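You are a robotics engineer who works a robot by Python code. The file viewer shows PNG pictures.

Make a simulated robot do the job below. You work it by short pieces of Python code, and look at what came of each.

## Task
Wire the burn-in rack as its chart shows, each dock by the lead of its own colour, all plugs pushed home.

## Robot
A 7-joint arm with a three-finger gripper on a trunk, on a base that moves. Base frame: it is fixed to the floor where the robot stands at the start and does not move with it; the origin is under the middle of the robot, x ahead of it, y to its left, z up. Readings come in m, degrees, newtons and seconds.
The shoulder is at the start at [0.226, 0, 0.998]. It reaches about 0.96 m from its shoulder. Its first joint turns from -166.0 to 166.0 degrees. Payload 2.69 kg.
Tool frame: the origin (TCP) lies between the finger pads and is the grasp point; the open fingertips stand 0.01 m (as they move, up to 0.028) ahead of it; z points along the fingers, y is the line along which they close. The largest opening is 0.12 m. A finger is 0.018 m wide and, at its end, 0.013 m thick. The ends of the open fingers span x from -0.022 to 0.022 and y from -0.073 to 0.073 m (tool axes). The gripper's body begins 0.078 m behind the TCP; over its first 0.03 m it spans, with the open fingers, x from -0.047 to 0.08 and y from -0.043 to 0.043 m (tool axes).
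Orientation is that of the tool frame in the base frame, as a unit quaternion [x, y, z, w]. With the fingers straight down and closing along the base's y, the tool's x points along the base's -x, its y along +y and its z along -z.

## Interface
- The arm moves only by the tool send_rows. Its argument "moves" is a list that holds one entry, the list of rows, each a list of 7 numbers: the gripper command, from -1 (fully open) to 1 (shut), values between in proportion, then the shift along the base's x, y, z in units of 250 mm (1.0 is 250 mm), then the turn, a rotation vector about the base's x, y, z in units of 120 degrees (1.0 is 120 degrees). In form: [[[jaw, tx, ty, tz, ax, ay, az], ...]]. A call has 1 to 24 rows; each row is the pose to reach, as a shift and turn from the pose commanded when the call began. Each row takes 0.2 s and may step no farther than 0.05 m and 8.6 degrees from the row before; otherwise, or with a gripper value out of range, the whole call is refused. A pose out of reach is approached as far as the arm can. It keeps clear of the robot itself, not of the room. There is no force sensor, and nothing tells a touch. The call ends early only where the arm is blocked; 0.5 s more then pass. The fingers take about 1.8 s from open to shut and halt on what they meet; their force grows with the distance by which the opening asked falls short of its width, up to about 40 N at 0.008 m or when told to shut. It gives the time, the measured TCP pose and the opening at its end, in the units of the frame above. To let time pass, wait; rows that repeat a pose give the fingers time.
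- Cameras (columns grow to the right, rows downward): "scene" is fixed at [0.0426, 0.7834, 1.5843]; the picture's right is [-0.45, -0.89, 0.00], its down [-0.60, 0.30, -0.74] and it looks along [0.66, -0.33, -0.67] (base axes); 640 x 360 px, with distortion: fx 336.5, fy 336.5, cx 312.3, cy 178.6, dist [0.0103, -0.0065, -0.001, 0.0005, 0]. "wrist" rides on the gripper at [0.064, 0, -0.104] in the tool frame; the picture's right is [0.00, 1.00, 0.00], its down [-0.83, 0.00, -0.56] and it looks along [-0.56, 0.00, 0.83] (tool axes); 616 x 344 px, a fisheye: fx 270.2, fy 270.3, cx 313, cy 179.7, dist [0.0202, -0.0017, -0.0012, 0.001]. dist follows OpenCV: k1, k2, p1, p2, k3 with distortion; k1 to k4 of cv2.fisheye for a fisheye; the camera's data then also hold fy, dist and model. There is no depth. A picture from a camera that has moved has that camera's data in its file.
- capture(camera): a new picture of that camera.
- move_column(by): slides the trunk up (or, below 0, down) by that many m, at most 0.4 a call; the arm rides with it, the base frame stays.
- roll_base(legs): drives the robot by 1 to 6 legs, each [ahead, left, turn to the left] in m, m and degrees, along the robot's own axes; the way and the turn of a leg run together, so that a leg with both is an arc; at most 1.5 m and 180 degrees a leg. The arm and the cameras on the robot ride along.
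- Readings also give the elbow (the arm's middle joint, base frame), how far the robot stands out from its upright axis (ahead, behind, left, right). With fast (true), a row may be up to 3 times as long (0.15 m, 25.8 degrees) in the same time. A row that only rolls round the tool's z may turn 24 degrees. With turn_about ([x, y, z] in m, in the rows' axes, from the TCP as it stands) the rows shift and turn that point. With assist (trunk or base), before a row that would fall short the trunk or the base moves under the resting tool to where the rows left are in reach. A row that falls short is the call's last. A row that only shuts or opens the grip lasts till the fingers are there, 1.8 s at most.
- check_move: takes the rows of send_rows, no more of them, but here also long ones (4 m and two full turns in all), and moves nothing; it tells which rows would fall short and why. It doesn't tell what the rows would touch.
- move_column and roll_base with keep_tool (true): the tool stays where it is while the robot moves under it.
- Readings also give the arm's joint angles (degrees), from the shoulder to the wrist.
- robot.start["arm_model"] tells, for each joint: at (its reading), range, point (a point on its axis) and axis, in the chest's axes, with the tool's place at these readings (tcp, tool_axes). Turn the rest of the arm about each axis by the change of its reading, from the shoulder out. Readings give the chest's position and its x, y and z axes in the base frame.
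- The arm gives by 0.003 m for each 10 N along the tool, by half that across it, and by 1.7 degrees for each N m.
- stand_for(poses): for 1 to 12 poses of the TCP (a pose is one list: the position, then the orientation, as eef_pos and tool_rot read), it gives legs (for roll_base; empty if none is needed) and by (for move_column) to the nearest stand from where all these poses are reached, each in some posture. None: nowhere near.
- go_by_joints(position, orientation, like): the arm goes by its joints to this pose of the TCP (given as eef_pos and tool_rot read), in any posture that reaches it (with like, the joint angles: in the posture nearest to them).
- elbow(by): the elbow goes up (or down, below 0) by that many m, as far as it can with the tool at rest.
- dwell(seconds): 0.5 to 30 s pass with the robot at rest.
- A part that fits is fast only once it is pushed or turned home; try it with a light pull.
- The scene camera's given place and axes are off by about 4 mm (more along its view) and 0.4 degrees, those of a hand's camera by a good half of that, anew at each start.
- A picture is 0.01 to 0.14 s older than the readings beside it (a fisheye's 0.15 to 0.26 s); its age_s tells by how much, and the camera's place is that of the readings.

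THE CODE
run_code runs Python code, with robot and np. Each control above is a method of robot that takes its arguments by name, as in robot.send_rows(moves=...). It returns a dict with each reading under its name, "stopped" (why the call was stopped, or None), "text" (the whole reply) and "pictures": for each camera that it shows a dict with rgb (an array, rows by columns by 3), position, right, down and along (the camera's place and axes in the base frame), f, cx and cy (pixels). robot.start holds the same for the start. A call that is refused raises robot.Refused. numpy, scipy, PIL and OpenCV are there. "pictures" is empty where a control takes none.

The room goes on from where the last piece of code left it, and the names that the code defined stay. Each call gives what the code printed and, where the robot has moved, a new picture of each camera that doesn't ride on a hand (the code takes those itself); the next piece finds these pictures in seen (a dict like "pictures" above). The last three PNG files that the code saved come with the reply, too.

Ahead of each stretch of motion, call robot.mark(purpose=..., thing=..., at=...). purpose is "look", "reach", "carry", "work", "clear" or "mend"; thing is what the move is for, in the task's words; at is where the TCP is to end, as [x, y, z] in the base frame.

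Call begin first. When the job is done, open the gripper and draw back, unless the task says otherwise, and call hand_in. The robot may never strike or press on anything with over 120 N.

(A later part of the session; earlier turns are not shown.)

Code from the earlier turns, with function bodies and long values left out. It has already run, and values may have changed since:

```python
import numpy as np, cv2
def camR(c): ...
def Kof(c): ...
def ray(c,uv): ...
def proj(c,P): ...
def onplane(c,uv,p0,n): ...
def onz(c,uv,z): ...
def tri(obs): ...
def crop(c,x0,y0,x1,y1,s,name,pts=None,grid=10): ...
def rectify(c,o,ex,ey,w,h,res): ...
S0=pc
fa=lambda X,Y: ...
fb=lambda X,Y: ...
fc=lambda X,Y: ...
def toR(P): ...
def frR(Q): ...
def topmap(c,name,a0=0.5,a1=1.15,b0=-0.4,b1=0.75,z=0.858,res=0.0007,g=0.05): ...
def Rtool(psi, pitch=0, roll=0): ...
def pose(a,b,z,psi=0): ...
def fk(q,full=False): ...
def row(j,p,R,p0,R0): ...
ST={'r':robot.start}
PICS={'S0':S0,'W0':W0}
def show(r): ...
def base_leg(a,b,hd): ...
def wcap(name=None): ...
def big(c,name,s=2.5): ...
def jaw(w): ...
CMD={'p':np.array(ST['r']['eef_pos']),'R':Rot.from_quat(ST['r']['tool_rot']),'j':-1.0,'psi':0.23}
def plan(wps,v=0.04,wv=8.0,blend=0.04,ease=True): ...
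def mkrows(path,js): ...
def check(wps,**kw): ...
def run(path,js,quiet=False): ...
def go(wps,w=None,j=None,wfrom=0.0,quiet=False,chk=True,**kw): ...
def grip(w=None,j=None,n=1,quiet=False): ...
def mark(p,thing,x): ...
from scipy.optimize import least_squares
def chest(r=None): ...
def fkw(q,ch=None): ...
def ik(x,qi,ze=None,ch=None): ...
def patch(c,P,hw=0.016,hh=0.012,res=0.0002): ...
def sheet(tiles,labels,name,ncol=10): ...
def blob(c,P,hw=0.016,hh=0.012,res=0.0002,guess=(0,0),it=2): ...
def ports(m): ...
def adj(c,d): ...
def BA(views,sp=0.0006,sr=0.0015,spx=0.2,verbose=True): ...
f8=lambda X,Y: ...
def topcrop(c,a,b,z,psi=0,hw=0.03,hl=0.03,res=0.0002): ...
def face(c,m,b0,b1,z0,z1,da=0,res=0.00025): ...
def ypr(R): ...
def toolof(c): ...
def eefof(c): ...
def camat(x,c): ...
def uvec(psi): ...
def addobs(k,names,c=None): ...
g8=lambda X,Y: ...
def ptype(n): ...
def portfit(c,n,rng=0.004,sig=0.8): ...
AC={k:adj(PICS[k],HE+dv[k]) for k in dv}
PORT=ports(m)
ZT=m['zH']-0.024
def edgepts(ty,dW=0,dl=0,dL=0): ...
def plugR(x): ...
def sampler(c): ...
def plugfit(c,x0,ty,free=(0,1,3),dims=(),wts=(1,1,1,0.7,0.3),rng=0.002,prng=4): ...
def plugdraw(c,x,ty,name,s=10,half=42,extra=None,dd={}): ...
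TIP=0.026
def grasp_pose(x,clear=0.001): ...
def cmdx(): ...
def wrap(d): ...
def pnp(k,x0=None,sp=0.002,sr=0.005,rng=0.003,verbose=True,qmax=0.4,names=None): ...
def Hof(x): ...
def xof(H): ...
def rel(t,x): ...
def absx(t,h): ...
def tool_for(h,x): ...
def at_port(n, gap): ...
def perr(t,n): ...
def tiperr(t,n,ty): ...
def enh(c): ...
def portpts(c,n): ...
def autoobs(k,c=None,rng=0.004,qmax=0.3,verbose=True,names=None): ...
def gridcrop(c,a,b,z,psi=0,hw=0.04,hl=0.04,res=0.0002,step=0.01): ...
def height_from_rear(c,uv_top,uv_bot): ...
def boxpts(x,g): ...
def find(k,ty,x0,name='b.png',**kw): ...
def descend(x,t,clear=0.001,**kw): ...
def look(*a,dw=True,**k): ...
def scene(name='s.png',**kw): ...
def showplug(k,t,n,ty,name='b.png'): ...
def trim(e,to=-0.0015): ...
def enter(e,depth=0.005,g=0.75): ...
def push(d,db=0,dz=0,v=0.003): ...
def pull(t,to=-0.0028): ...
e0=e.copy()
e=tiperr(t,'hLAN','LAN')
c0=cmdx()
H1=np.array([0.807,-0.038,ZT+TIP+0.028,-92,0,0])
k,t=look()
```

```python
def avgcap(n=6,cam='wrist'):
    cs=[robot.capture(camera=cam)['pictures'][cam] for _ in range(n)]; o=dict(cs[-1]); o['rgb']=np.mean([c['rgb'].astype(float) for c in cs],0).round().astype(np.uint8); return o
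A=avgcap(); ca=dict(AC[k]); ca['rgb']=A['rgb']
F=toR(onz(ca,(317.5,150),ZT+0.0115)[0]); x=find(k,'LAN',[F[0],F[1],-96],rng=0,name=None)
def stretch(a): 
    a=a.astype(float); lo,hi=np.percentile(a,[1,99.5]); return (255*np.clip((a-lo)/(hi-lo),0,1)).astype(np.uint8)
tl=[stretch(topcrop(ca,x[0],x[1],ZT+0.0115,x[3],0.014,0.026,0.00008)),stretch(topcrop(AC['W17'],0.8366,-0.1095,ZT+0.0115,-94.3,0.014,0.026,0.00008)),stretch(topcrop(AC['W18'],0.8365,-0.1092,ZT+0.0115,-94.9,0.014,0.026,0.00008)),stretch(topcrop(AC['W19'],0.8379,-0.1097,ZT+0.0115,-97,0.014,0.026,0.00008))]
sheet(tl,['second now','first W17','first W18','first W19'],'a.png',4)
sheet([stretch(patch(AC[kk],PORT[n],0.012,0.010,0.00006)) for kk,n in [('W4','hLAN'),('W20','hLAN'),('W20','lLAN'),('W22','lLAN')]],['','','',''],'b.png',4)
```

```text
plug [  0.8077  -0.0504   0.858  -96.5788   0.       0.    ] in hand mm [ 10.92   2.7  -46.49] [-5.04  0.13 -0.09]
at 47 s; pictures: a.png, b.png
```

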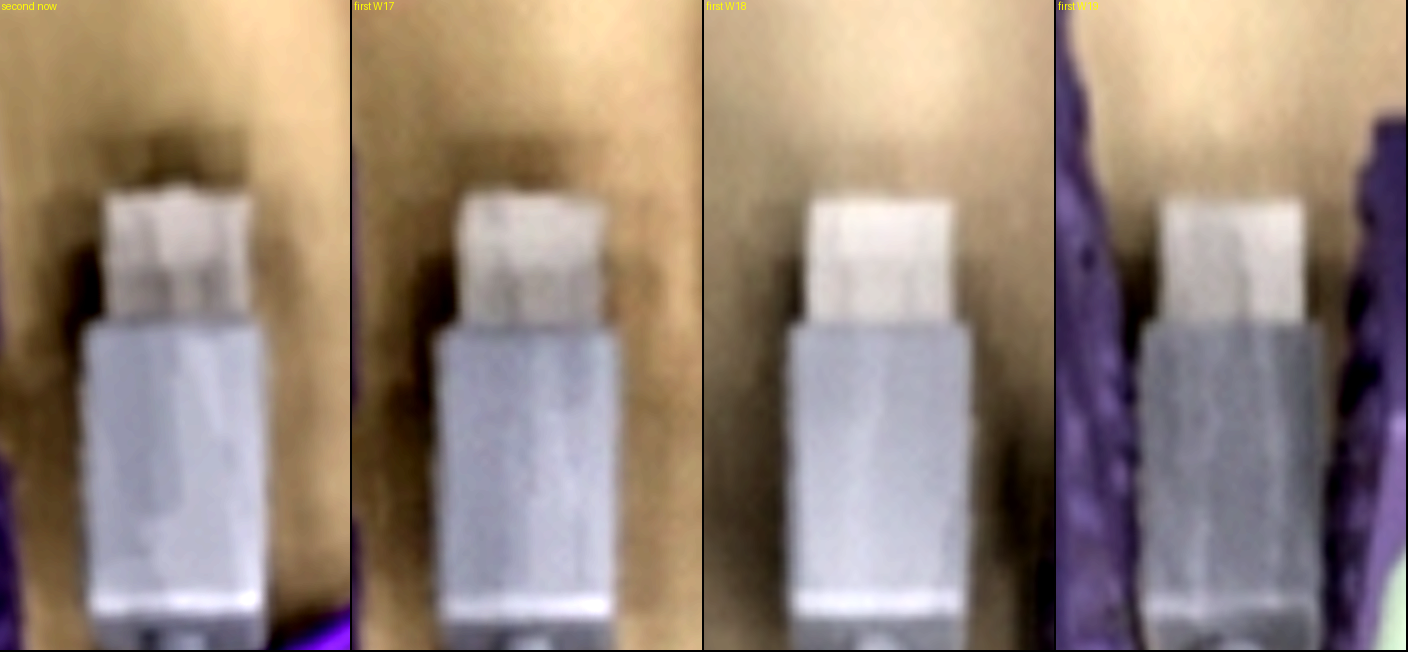

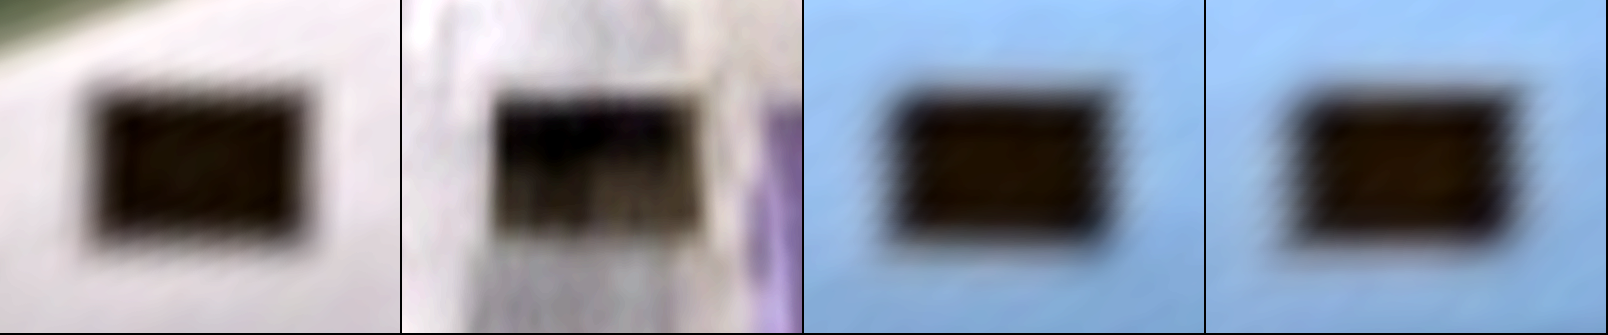

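```python
XF=-0.024
print(plugfit(ca,x,'LAN',free=(0,1,2,3,4),rng=0)[0])
descend(x,t,clear=0.0045)
k,t=look(); x2=find(k,'LAN',[x[0],x[1],x[3]],rng=0.001,prng=0); big(PICS[k],'a.png')
```

```text
[  0.80765537  -0.05093803   0.85722447 -96.5205969    1.82743203   0.        ]
t 48.5 tcp [ 0.8129 -0.0249  0.8841] ypr [-96.81   0.11  -0.23] w 0.0312 q [88.8, 106.3, -80.9, 116.6, 108.8, -90.7, 125.5] elb [ 0.484 -0.171  1.108] stop None
W26 hDC(0.0,0.0 q0.11) sDC(0.0,0.0 q0.11)
W26 n 2 rms 0.00 tool [  0.8123  -0.0264   0.8828 -96.685    0.2125  -0.1357] cmd-true [ 0.45  1.25  1.78 -0.36 -0.21  0.14] cam-true [ 1.45  1.71  0.72  0.18 -0.23  0.12] eef-true [ 0.62  1.49  1.24 -0.13 -0.24 -0.02]
plug [  0.8088  -0.0499   0.858  -97.6687   0.       0.    ] in hand mm [ 23.7   -0.66 -24.81] [-0.98 -0.21  0.13]
at 49 s; pictures: scene, b.png, a.png
```

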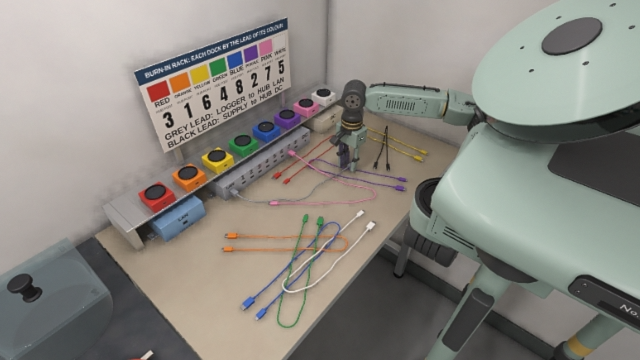

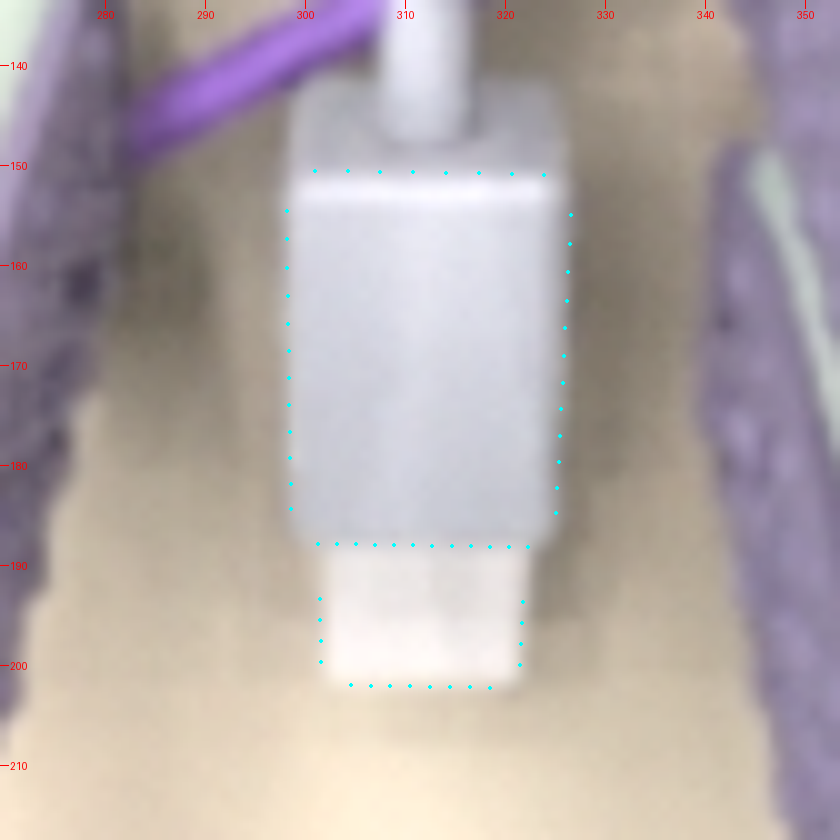

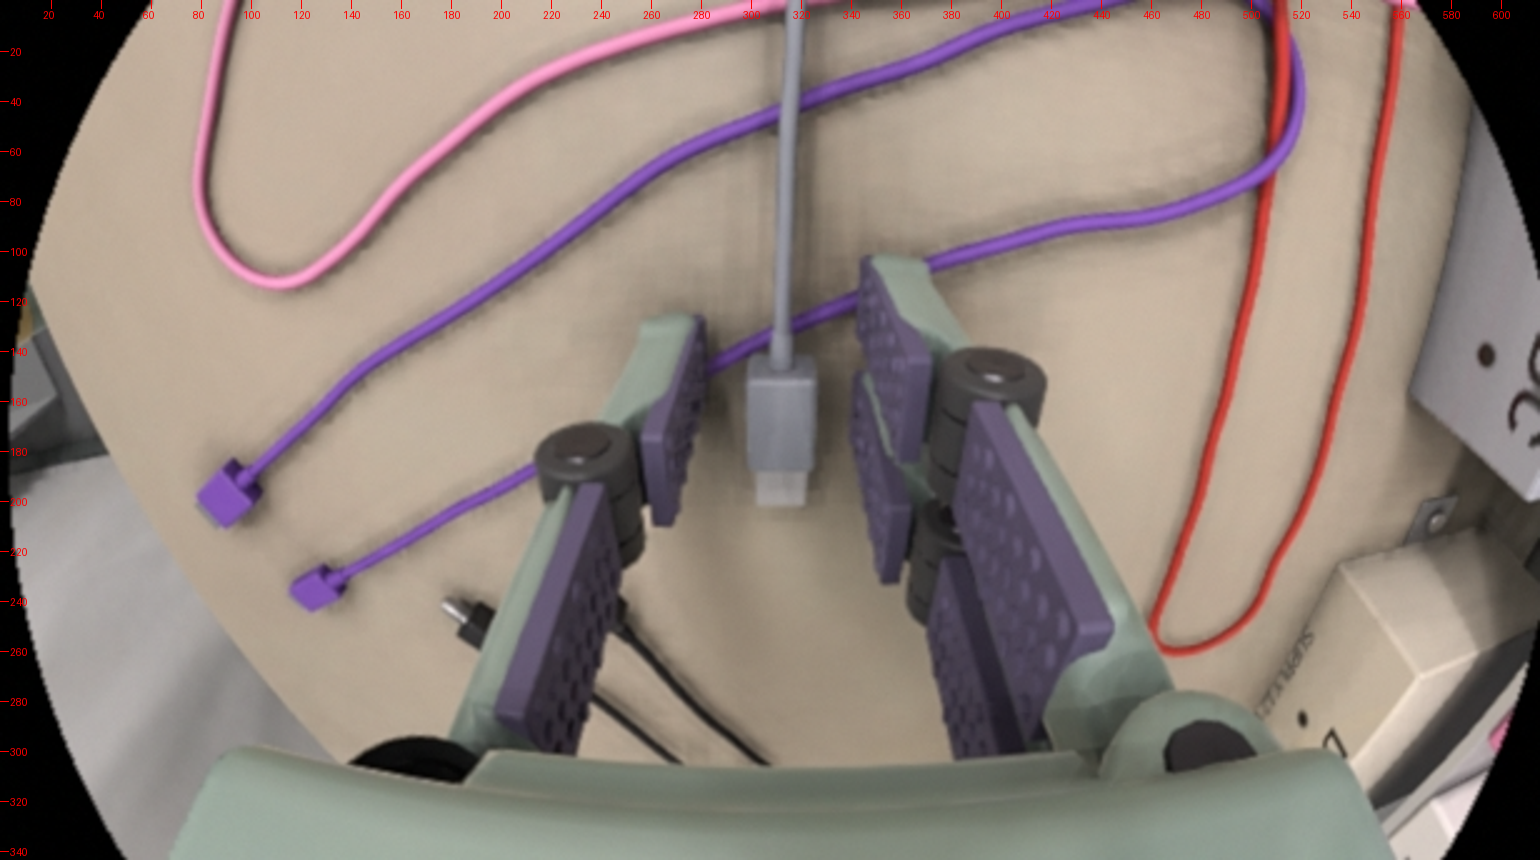

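```python
grip(w=0.005)
k,t=look(guess=t,dw=False); x3=find(k,'LAN',[x2[0],x2[1],t[3]-2],rng=0.001,prng=0)
HOLD=rel(t,x3); HOLD[5]=0; print(HOLD); print(plugfit(AC[k],x3,'LAN',free=(0,1,2,3),rng=0)[0]-x3)
```

```text
t 49.9 tcp [ 0.8129 -0.0249  0.884 ] ypr [-96.81   0.02  -0.16] w 0.0153 q [88.8, 106.3, -80.9, 116.6, 108.8, -90.7, 125.5] elb [ 0.484 -0.171  1.108] stop None
W27 hDC(-0.0,0.0 q0.11) sDC(0.0,-0.0 q0.10)
W27 n 2 rms 0.01 tool [  0.8123  -0.0263   0.8828 -96.6868   0.2072  -0.1358] cmd-true [ 0.44  1.22  1.73 -0.36 -0.21  0.14] cam-true [ 1.53  1.65  0.66  0.18 -0.23  0.12] eef-true [ 0.61  1.46  1.19 -0.12 -0.23 -0.02]
plug [  0.8086  -0.0497   0.858  -97.1069   0.       0.    ] in hand mm [ 23.6   -0.92 -24.86] [-0.42 -0.21  0.13]
[ 0.02360461 -0.00092258 -0.02485528 -0.41956907 -0.20820241  0.        ]
[ 0.00000282  0.00013361  0.00020338 -0.07011878  0.          0.        ]
at 50 s; pictures: scene, b.png
```

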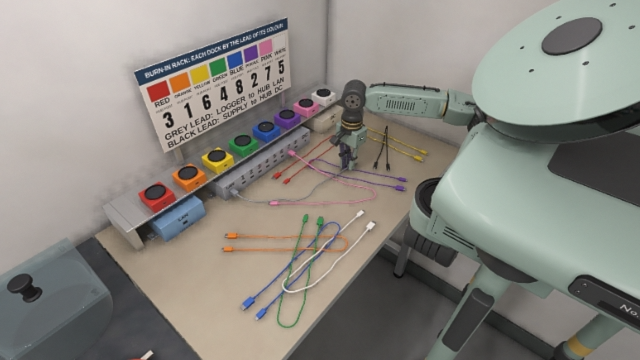

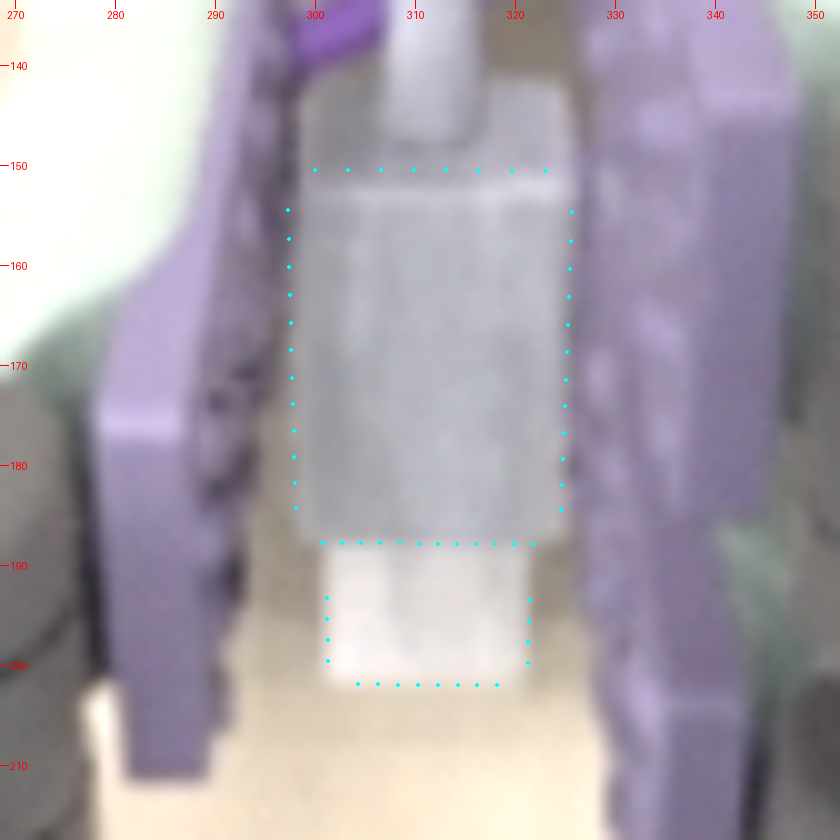

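```python
Tp=tool_for(HOLD,at_port('lLAN',0.0115+0.005)); print(Tp)
mark('carry','grey lead, second plug to the logger',Tp)
OFF=np.array([-0.0005,-0.0015,0.0013,-0.3,0,0]); Tc=Tp+OFF; c0=cmdx()
go([c0+[0.003,0.01,0.05,0,0,0],(0.85,0.13,0.99,-60,0,0),(0.88,0.33,1.0,-20,0,0),(0.915,0.465,0.94,0,0,0),Tc+[-0.022,0,0.002,0,0,0],Tc],v=0.035,blend=0.06)
EXC={'h7','hLAN','lLAN'}
k,t=look(); e=tiperr(t,'lLAN','LAN'); showplug(k,t,'lLAN','LAN'); big(PICS[k],'a.png'); S=scene()
```

```text
[ 0.96355171  0.47156725  0.90104344  0.41957184  0.20819683 -0.00152463]
t 54.2 tcp [0.9623 0.4699 0.9016] ypr [ 0.31 -0.09 -0.14] w 0.0153 q [8.8, 105.0, -87.8, 75.4, 104.0, -95.9, 66.8] elb [0.791 0.155 1.092] stop None
W28 h1(0.0,0.0 q0.14) h2(-0.1,-0.1 q0.15) h3(0.1,0.0 q0.14) yellow(0.0,-0.0 q0.12) h4(0.0,0.0 q0.19)
W28 n 5 rms 0.02 tool [ 0.9617  0.4699  0.9006  0.6453  0.3018 -0.0132] cmd-true [ 1.37  0.21  1.72 -0.53 -0.09  0.01] cam-true [-0.56 -1.61  0.07 -0.12 -0.21 -0.08] eef-true [ 0.26 -0.21  1.07 -0.34 -0.21 -0.12]
tip vs lLAN a -6.83  b -1.58  z -0.36 mm  ypr [ 0.23  0.09 -0.01]
at 55 s; pictures: scene, b.png, a.png, s.png
```

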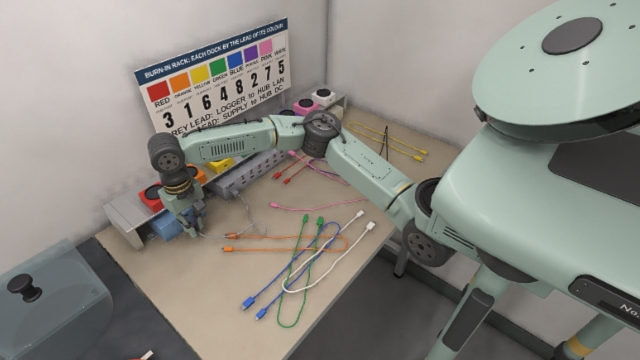

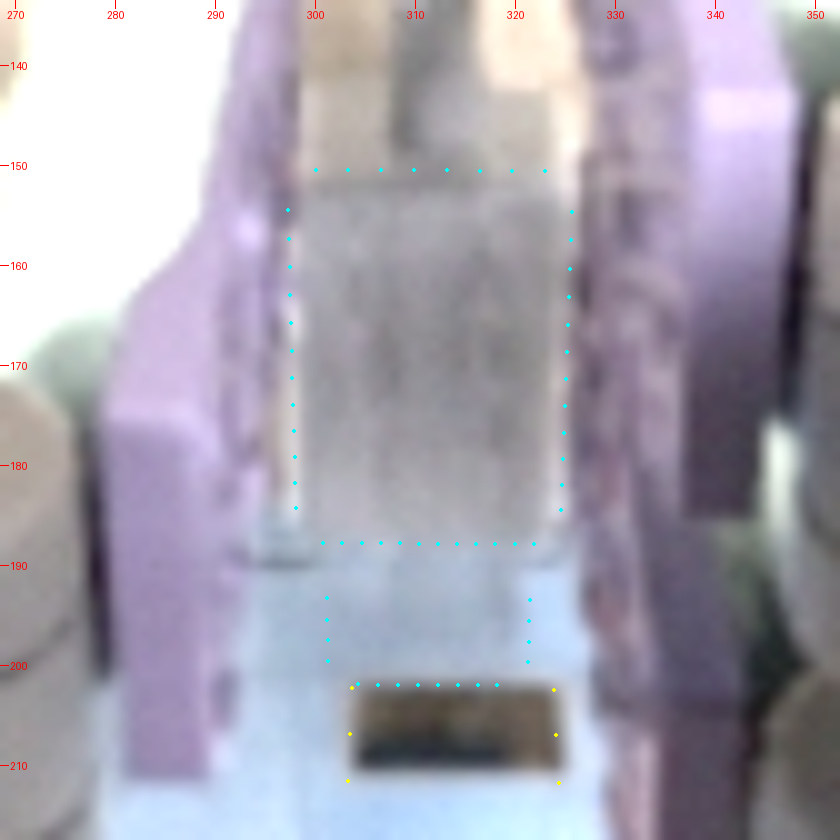

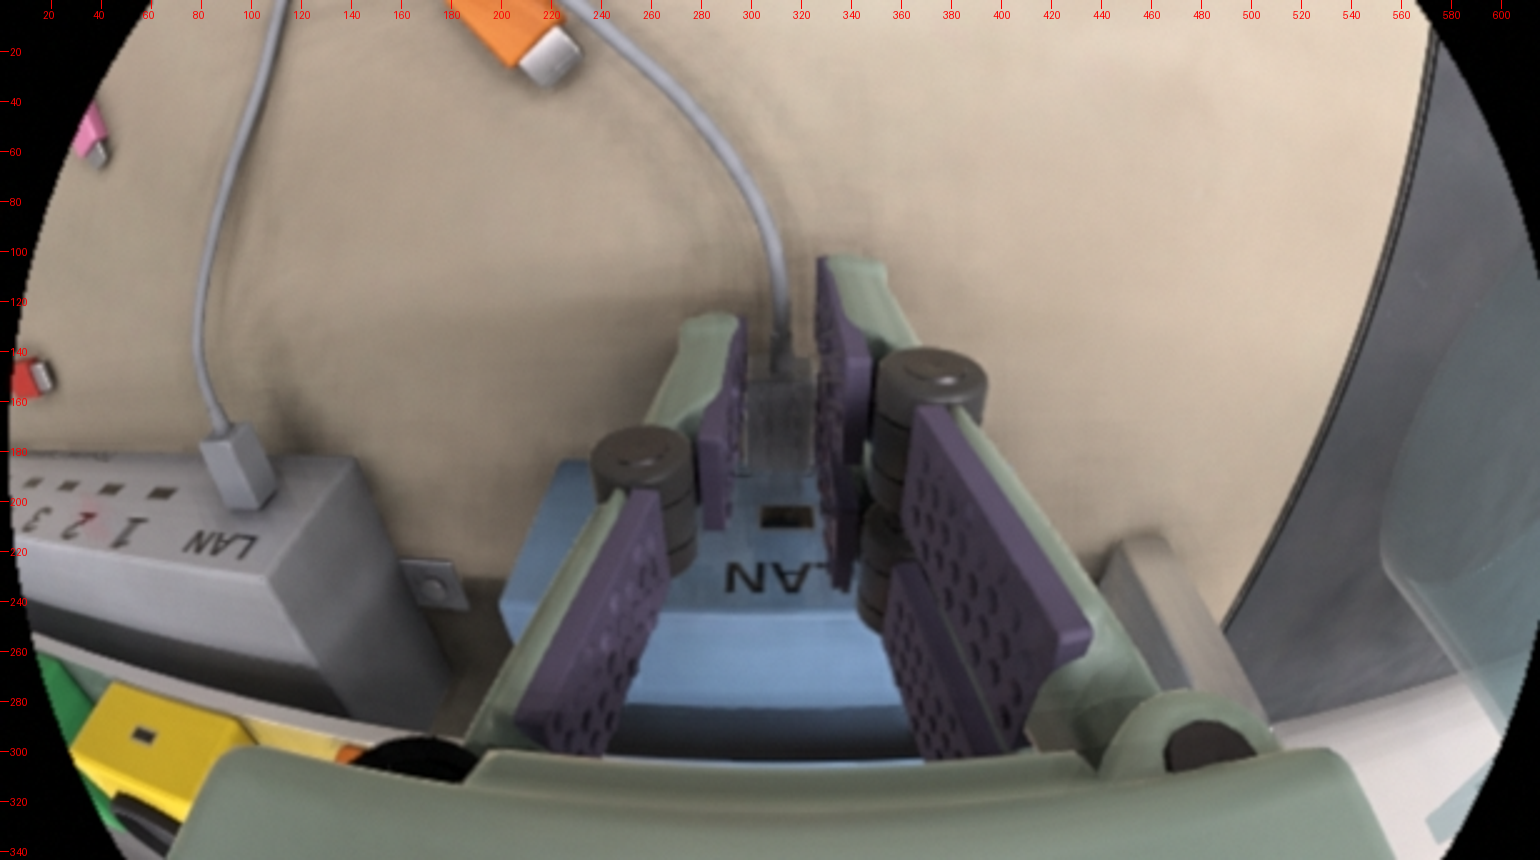

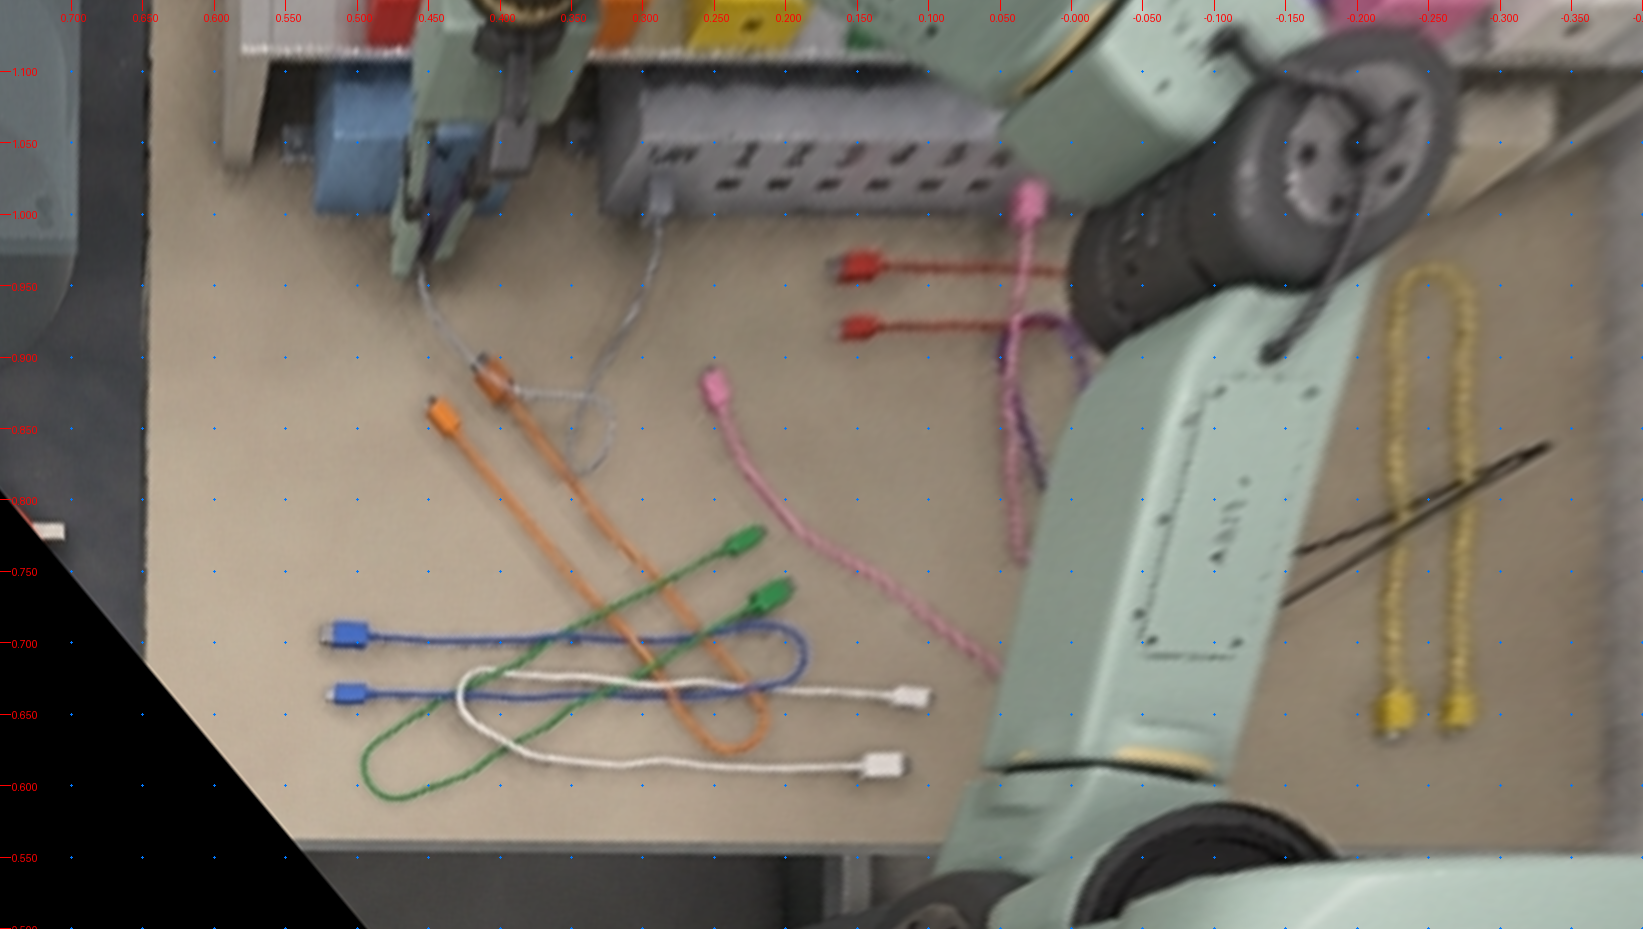

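```python
mark('work','grey lead, second plug into the logger',Tp+[0.0165,0,0,0,0,0])
def trim(e,to=-0.002,g=0.8):
    return go([cmdx()+[to-e[0],-g*e[1],-g*e[2],0,0,0]],v=0.003,ease=False,chk=False)
e[1]-=0.0003; e[2]+=0.0002
trim(e); k,t=look(); e=tiperr(t,'lLAN','LAN'); showplug(k,t,'lLAN','LAN')
```

```text
t 55.3 tcp [0.9673 0.4708 0.9031] ypr [ 0.31  0.02 -0.11] w 0.0153 q [8.0, 104.9, -87.9, 73.7, 103.7, -96.2, 66.0] elb [0.792 0.157 1.091] stop None
W29 h1(0.1,0.0 q0.14) h2(-0.2,-0.0 q0.15) h3(-0.1,0.1 q0.16) yellow(0.0,-0.0 q0.12) h4(0.1,-0.0 q0.22)
W29 n 5 rms 0.05 tool [0.9672 0.4717 0.9021 0.6674 0.1606 0.0686] cmd-true [ 0.72 -0.18  0.4  -0.55  0.05 -0.07] cam-true [ 0.21 -0.09 -0.11 -0.08 -0.1  -0.13] eef-true [ 0.02 -1.08  0.83 -0.36 -0.18 -0.18]
tip vs lLAN a -1.41  b 0.36  z 1.00 mm  ypr [ 0.25 -0.05  0.07]
at 56 s; pictures: scene, b.png
```

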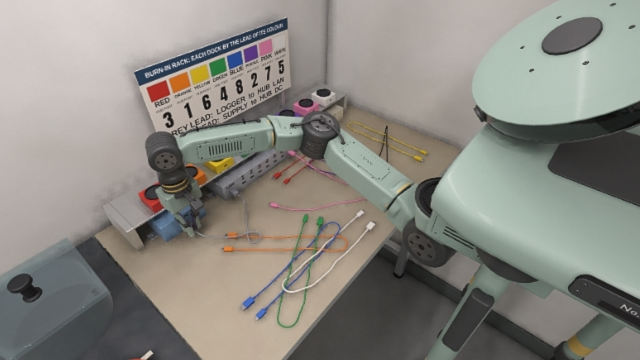

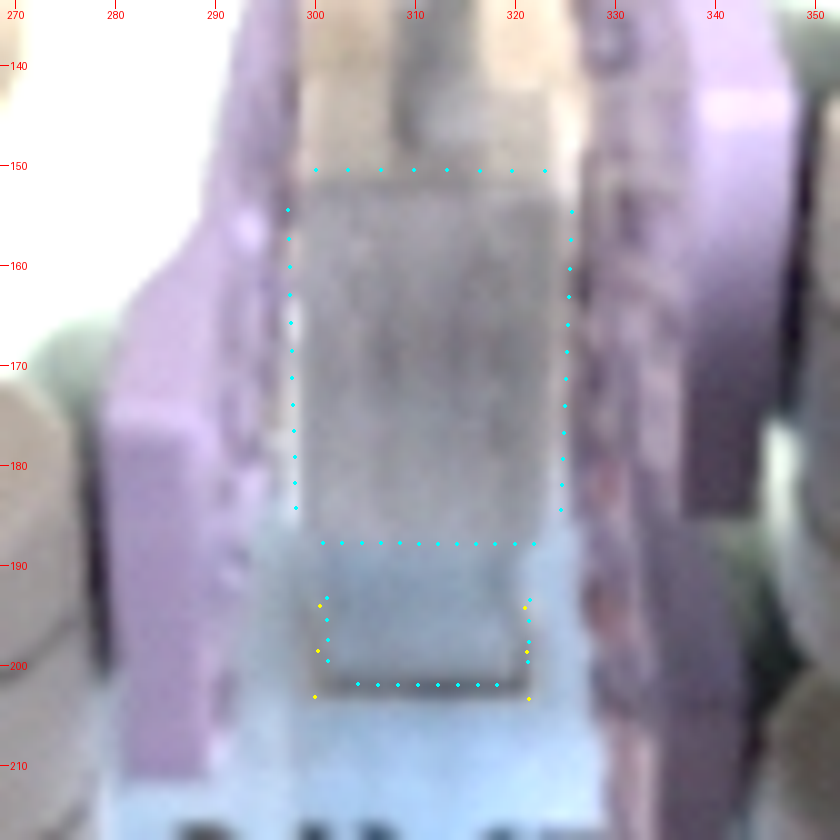

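```python
e[1]-=0.0002
enter(e,g=0.9); k,t=look(); e=tiperr(t,'lLAN','LAN'); showplug(k,t,'lLAN','LAN')
```

```text
t 56.9 tcp [0.9727 0.4706 0.9023] ypr [ 0.31  0.02 -0.11] w 0.0153 q [7.4, 104.6, -88.0, 72.3, 103.3, -96.3, 65.1] elb [0.793 0.163 1.088] stop None
W30 h1(0.0,0.0 q0.14) h2(-0.1,-0.1 q0.16) h3(0.1,0.1 q0.15) yellow(0.0,0.0 q0.12)
W30 n 4 rms 0.02 tool [0.9726 0.4724 0.9013 0.5692 0.2132 0.064 ] cmd-true [ 1.69 -0.97  0.31 -0.45 -0.   -0.07] cam-true [ 0.99 -0.66  1.54 -0.03 -0.03 -0.19] eef-true [ 0.09 -1.82  0.94 -0.26 -0.12 -0.2 ]
tip vs lLAN a 4.05  b 0.95  z 0.22 mm  ypr [0.15 0.   0.07]
at 57 s; pictures: scene, b.png
```

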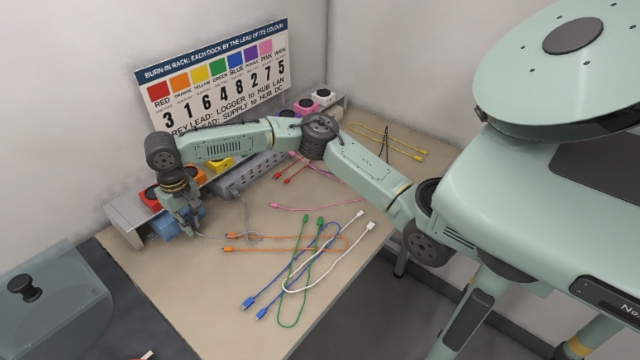

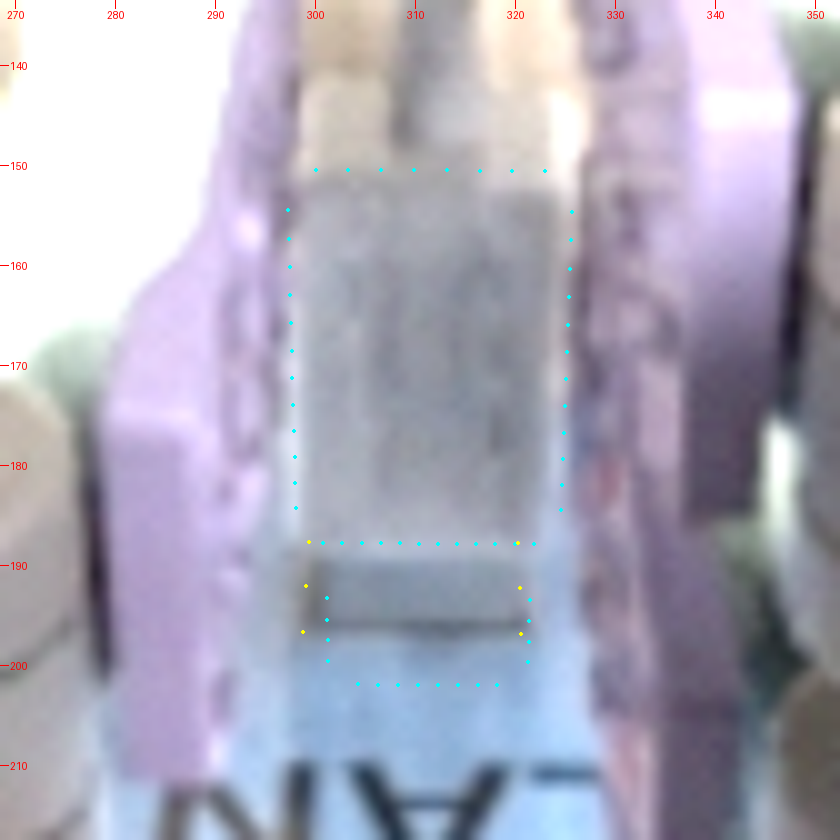

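```python
push(0.0135,-0.0005,0); k,t=look(); e=tiperr(t,'lLAN','LAN'); showplug(k,t,'lLAN','LAN'); print(ST['r']['chest axes'])
x=absx(t,HOLD); xf,_=plugfit(AC[k],x,'LAN',rng=0); print(rel(t,xf)-HOLD)
```

```text
t 58.6 tcp [0.9796 0.4719 0.9031] ypr [ 0.42  1.29 -0.55] w 0.0153 q [5.8, 104.5, -89.1, 68.4, 104.2, -97.2, 62.6] elb [0.793 0.17  1.089] stop None
W31 h1(0.1,0.0 q0.15) h2(-0.2,-0.0 q0.15) h3(0.0,0.0 q0.17) yellow(0.0,0.0 q0.11)
W31 n 4 rms 0.03 tool [ 0.9796  0.4724  0.902   0.7984 -1.1098 -0.3405] cmd-true [ 8.21 -1.47 -0.46 -0.68  1.32  0.34] cam-true [ 0.45 -0.06  0.08 -0.05 -0.07 -0.15] eef-true [-0.03 -0.52  1.07 -0.38 -0.18 -0.21]
tip vs lLAN a 10.46  b 0.90  z 0.19 mm  ypr [ 0.38 -1.32 -0.35]
[[0.9225, 0.3861, 0.0018], [-0.3861, 0.9225, 0.0005], [-0.0015, -0.0011, 1.0]]
[ 0.00093159  0.00054015  0.00002126  0.89624361  0.00531796 -0.01736634]
at 59 s; pictures: scene, b.png
```

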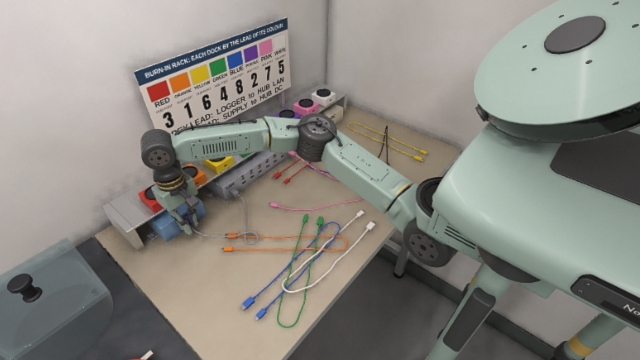

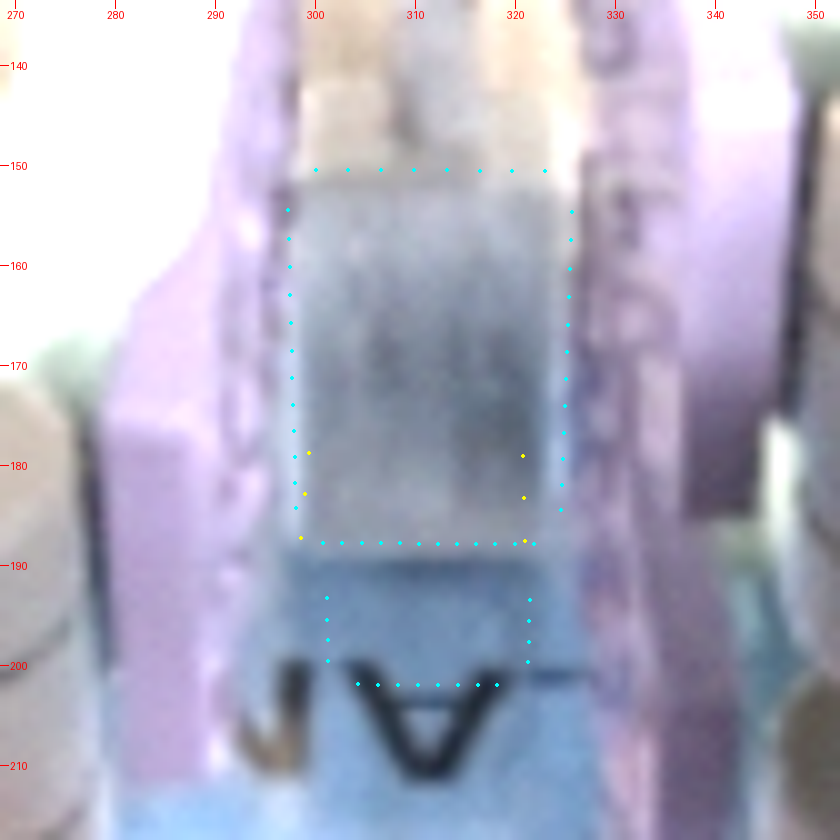

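```python
e0=e.copy(); pull(t); k,t=look(); e=tiperr(t,'lLAN','LAN')
assert e0[0]-e[0]<0.0007
c0=cmdx()
mark('clear','grey lead, second plug',c0+[-0.004,0,0.03,0,0,0])
grip(w=0.028,quiet=True)
S=scene(a0=0.75,a1=1.05,b0=0.1,b1=0.55,res=0.0003,g=0.02)
```

```text
t 60.1 tcp [0.9786 0.4714 0.9034] ypr [ 0.53 -0.25  0.06] w 0.0153 q [7.1, 104.7, -88.5, 71.3, 103.3, -95.8, 64.0] elb [0.793 0.162 1.094] stop None
W32 h1(0.0,0.1 q0.15) h2(-0.1,-0.1 q0.15) h3(0.0,0.0 q0.16) yellow(0.0,0.0 q0.13)
W32 n 4 rms 0.03 tool [0.9786 0.4723 0.9009 0.8223 0.5755 0.1329] cmd-true [-1.77 -1.33  0.64 -0.7  -0.37 -0.13] cam-true [ 0.14 -1.96  0.64 -0.05 -0.16 -0.1 ] eef-true [ 0.   -0.93  2.47 -0.29 -0.22 -0.09]
tip vs lLAN a 10.16  b 1.00  z 0.11 mm  ypr [0.4  0.37 0.14]
at 61 s; pictures: scene, s.png
```

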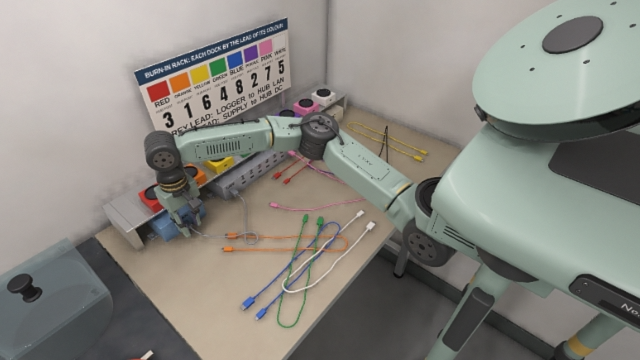

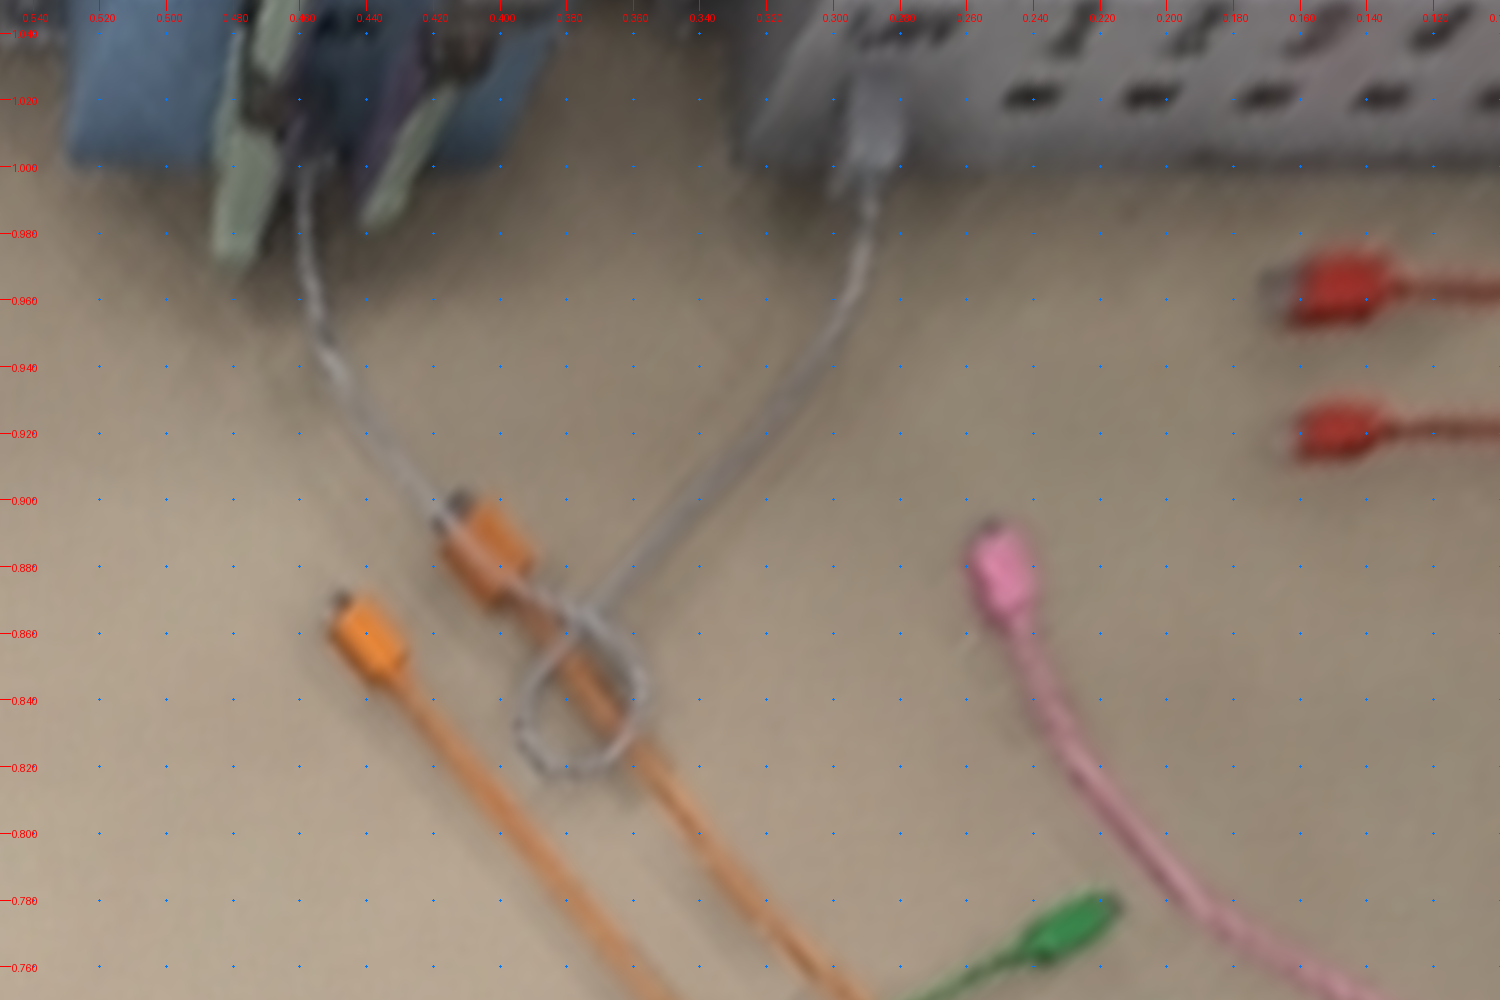

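```python
sobs={'hDC':fb(668,214),'h8':fb(601,258),'h7':fb(555,291),'h6':fb(506,324),'h5':fb(456,357),'h4':fb(404,394),'h3':fb(350,430),'h2':fb(295,467),'h1':fb(237,505),'hLAN':fb(151,567),'sDC':fb(862,81),'lLAN':fa(512,854),'red':fa(388,740),'orange':fa(583,619),'yellow':fa(753,512),'green':fa(906,419),'blue':fa(1044,333),'purple':fa(1168,255),'pink':fa(1282,184),'white':fa(1384,119)}
P=frR([PORT[n] for n in sobs]); U=np.array(list(sobs.values()))
s=least_squares(lambda d:np.r_[((proj(adj(S0,d),P)-U)/0.2).ravel(),d[:3]/0.005,d[3:]/0.007],np.zeros(6),x_scale=1e-3); SD=s.x; print(SD*1e3,np.abs(s.fun[:-6]).mean()*0.2)
def scene(name='s.png',**kw):
    S=adj(avgcap(3,'scene'),SD); topmap(S,name,z=ZT+0.005,**kw); return S
S=adj(avgcap(3,'scene'),SD)
sheet([gridcrop(S,0.88,0.25,ZT+0.006,0,0.03,0.03,0.00015)],[''],'a.png',1)
```

```text
[ 3.28941029 -0.95840285 -0.89814519 -2.60702233 -8.37162847 -2.44701891] 0.09938970319421472
at 61 s; pictures: a.png
```

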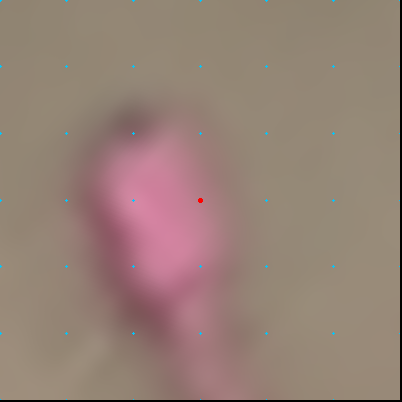

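```python
def hover(a,b,psi,h=0.026):
    G=grasp_pose([a,b,0,psi]); G[2]=ZT+TIP+h; return G
XF=-0.0228
H1=hover(0.888,0.257,17)+[0.001,0,0.001,0,0,0]; c0=cmdx()
mark('reach','pink lead, dock plug',H1-[0,0,0.026,0,0,0])
go([c0+[-0.003,0,0.04,0,0,0],H1+[0.01,0.03,0.035,0,0,0],H1],w=0.028,blend=0.03)
EXC={'h7','hLAN','lLAN'}
k,t=look(); big(PICS[k],'a.png'); crop(enh(PICS[k]),265,105,360,200,10,'b.png')
```

```text
t 63.5 tcp [0.8666 0.2508 0.9026] ypr [17.01 -0.18 -0.19] w 0.028 q [48.3, 102.6, -76.6, 114.0, 106.8, -96.8, 50.7] elb [ 0.701 -0.064  1.083] stop None
W33 hDC(-0.0,0.0 q0.10) h1(0.0,0.0 q0.07) h4(-0.0,0.0 q0.10) h5(-0.0,0.0 q0.10) blue(-0.0,-0.0 q0.20) h6(0.1,-0.0 q0.11) h8(-0.0,0.0 q0.12)
W33 n 7 rms 0.03 tool [ 0.8665  0.2525  0.9016 17.358   0.181  -0.0982] cmd-true [ 0.59 -1.71  3.65 -0.36 -0.18  0.1 ] cam-true [ 0.2  -1.01  0.23 -0.09 -0.11 -0.17] eef-true [ 0.16 -1.4   1.25 -0.35 -0.15 -0.16]
at 64 s; pictures: scene, a.png, b.png
```

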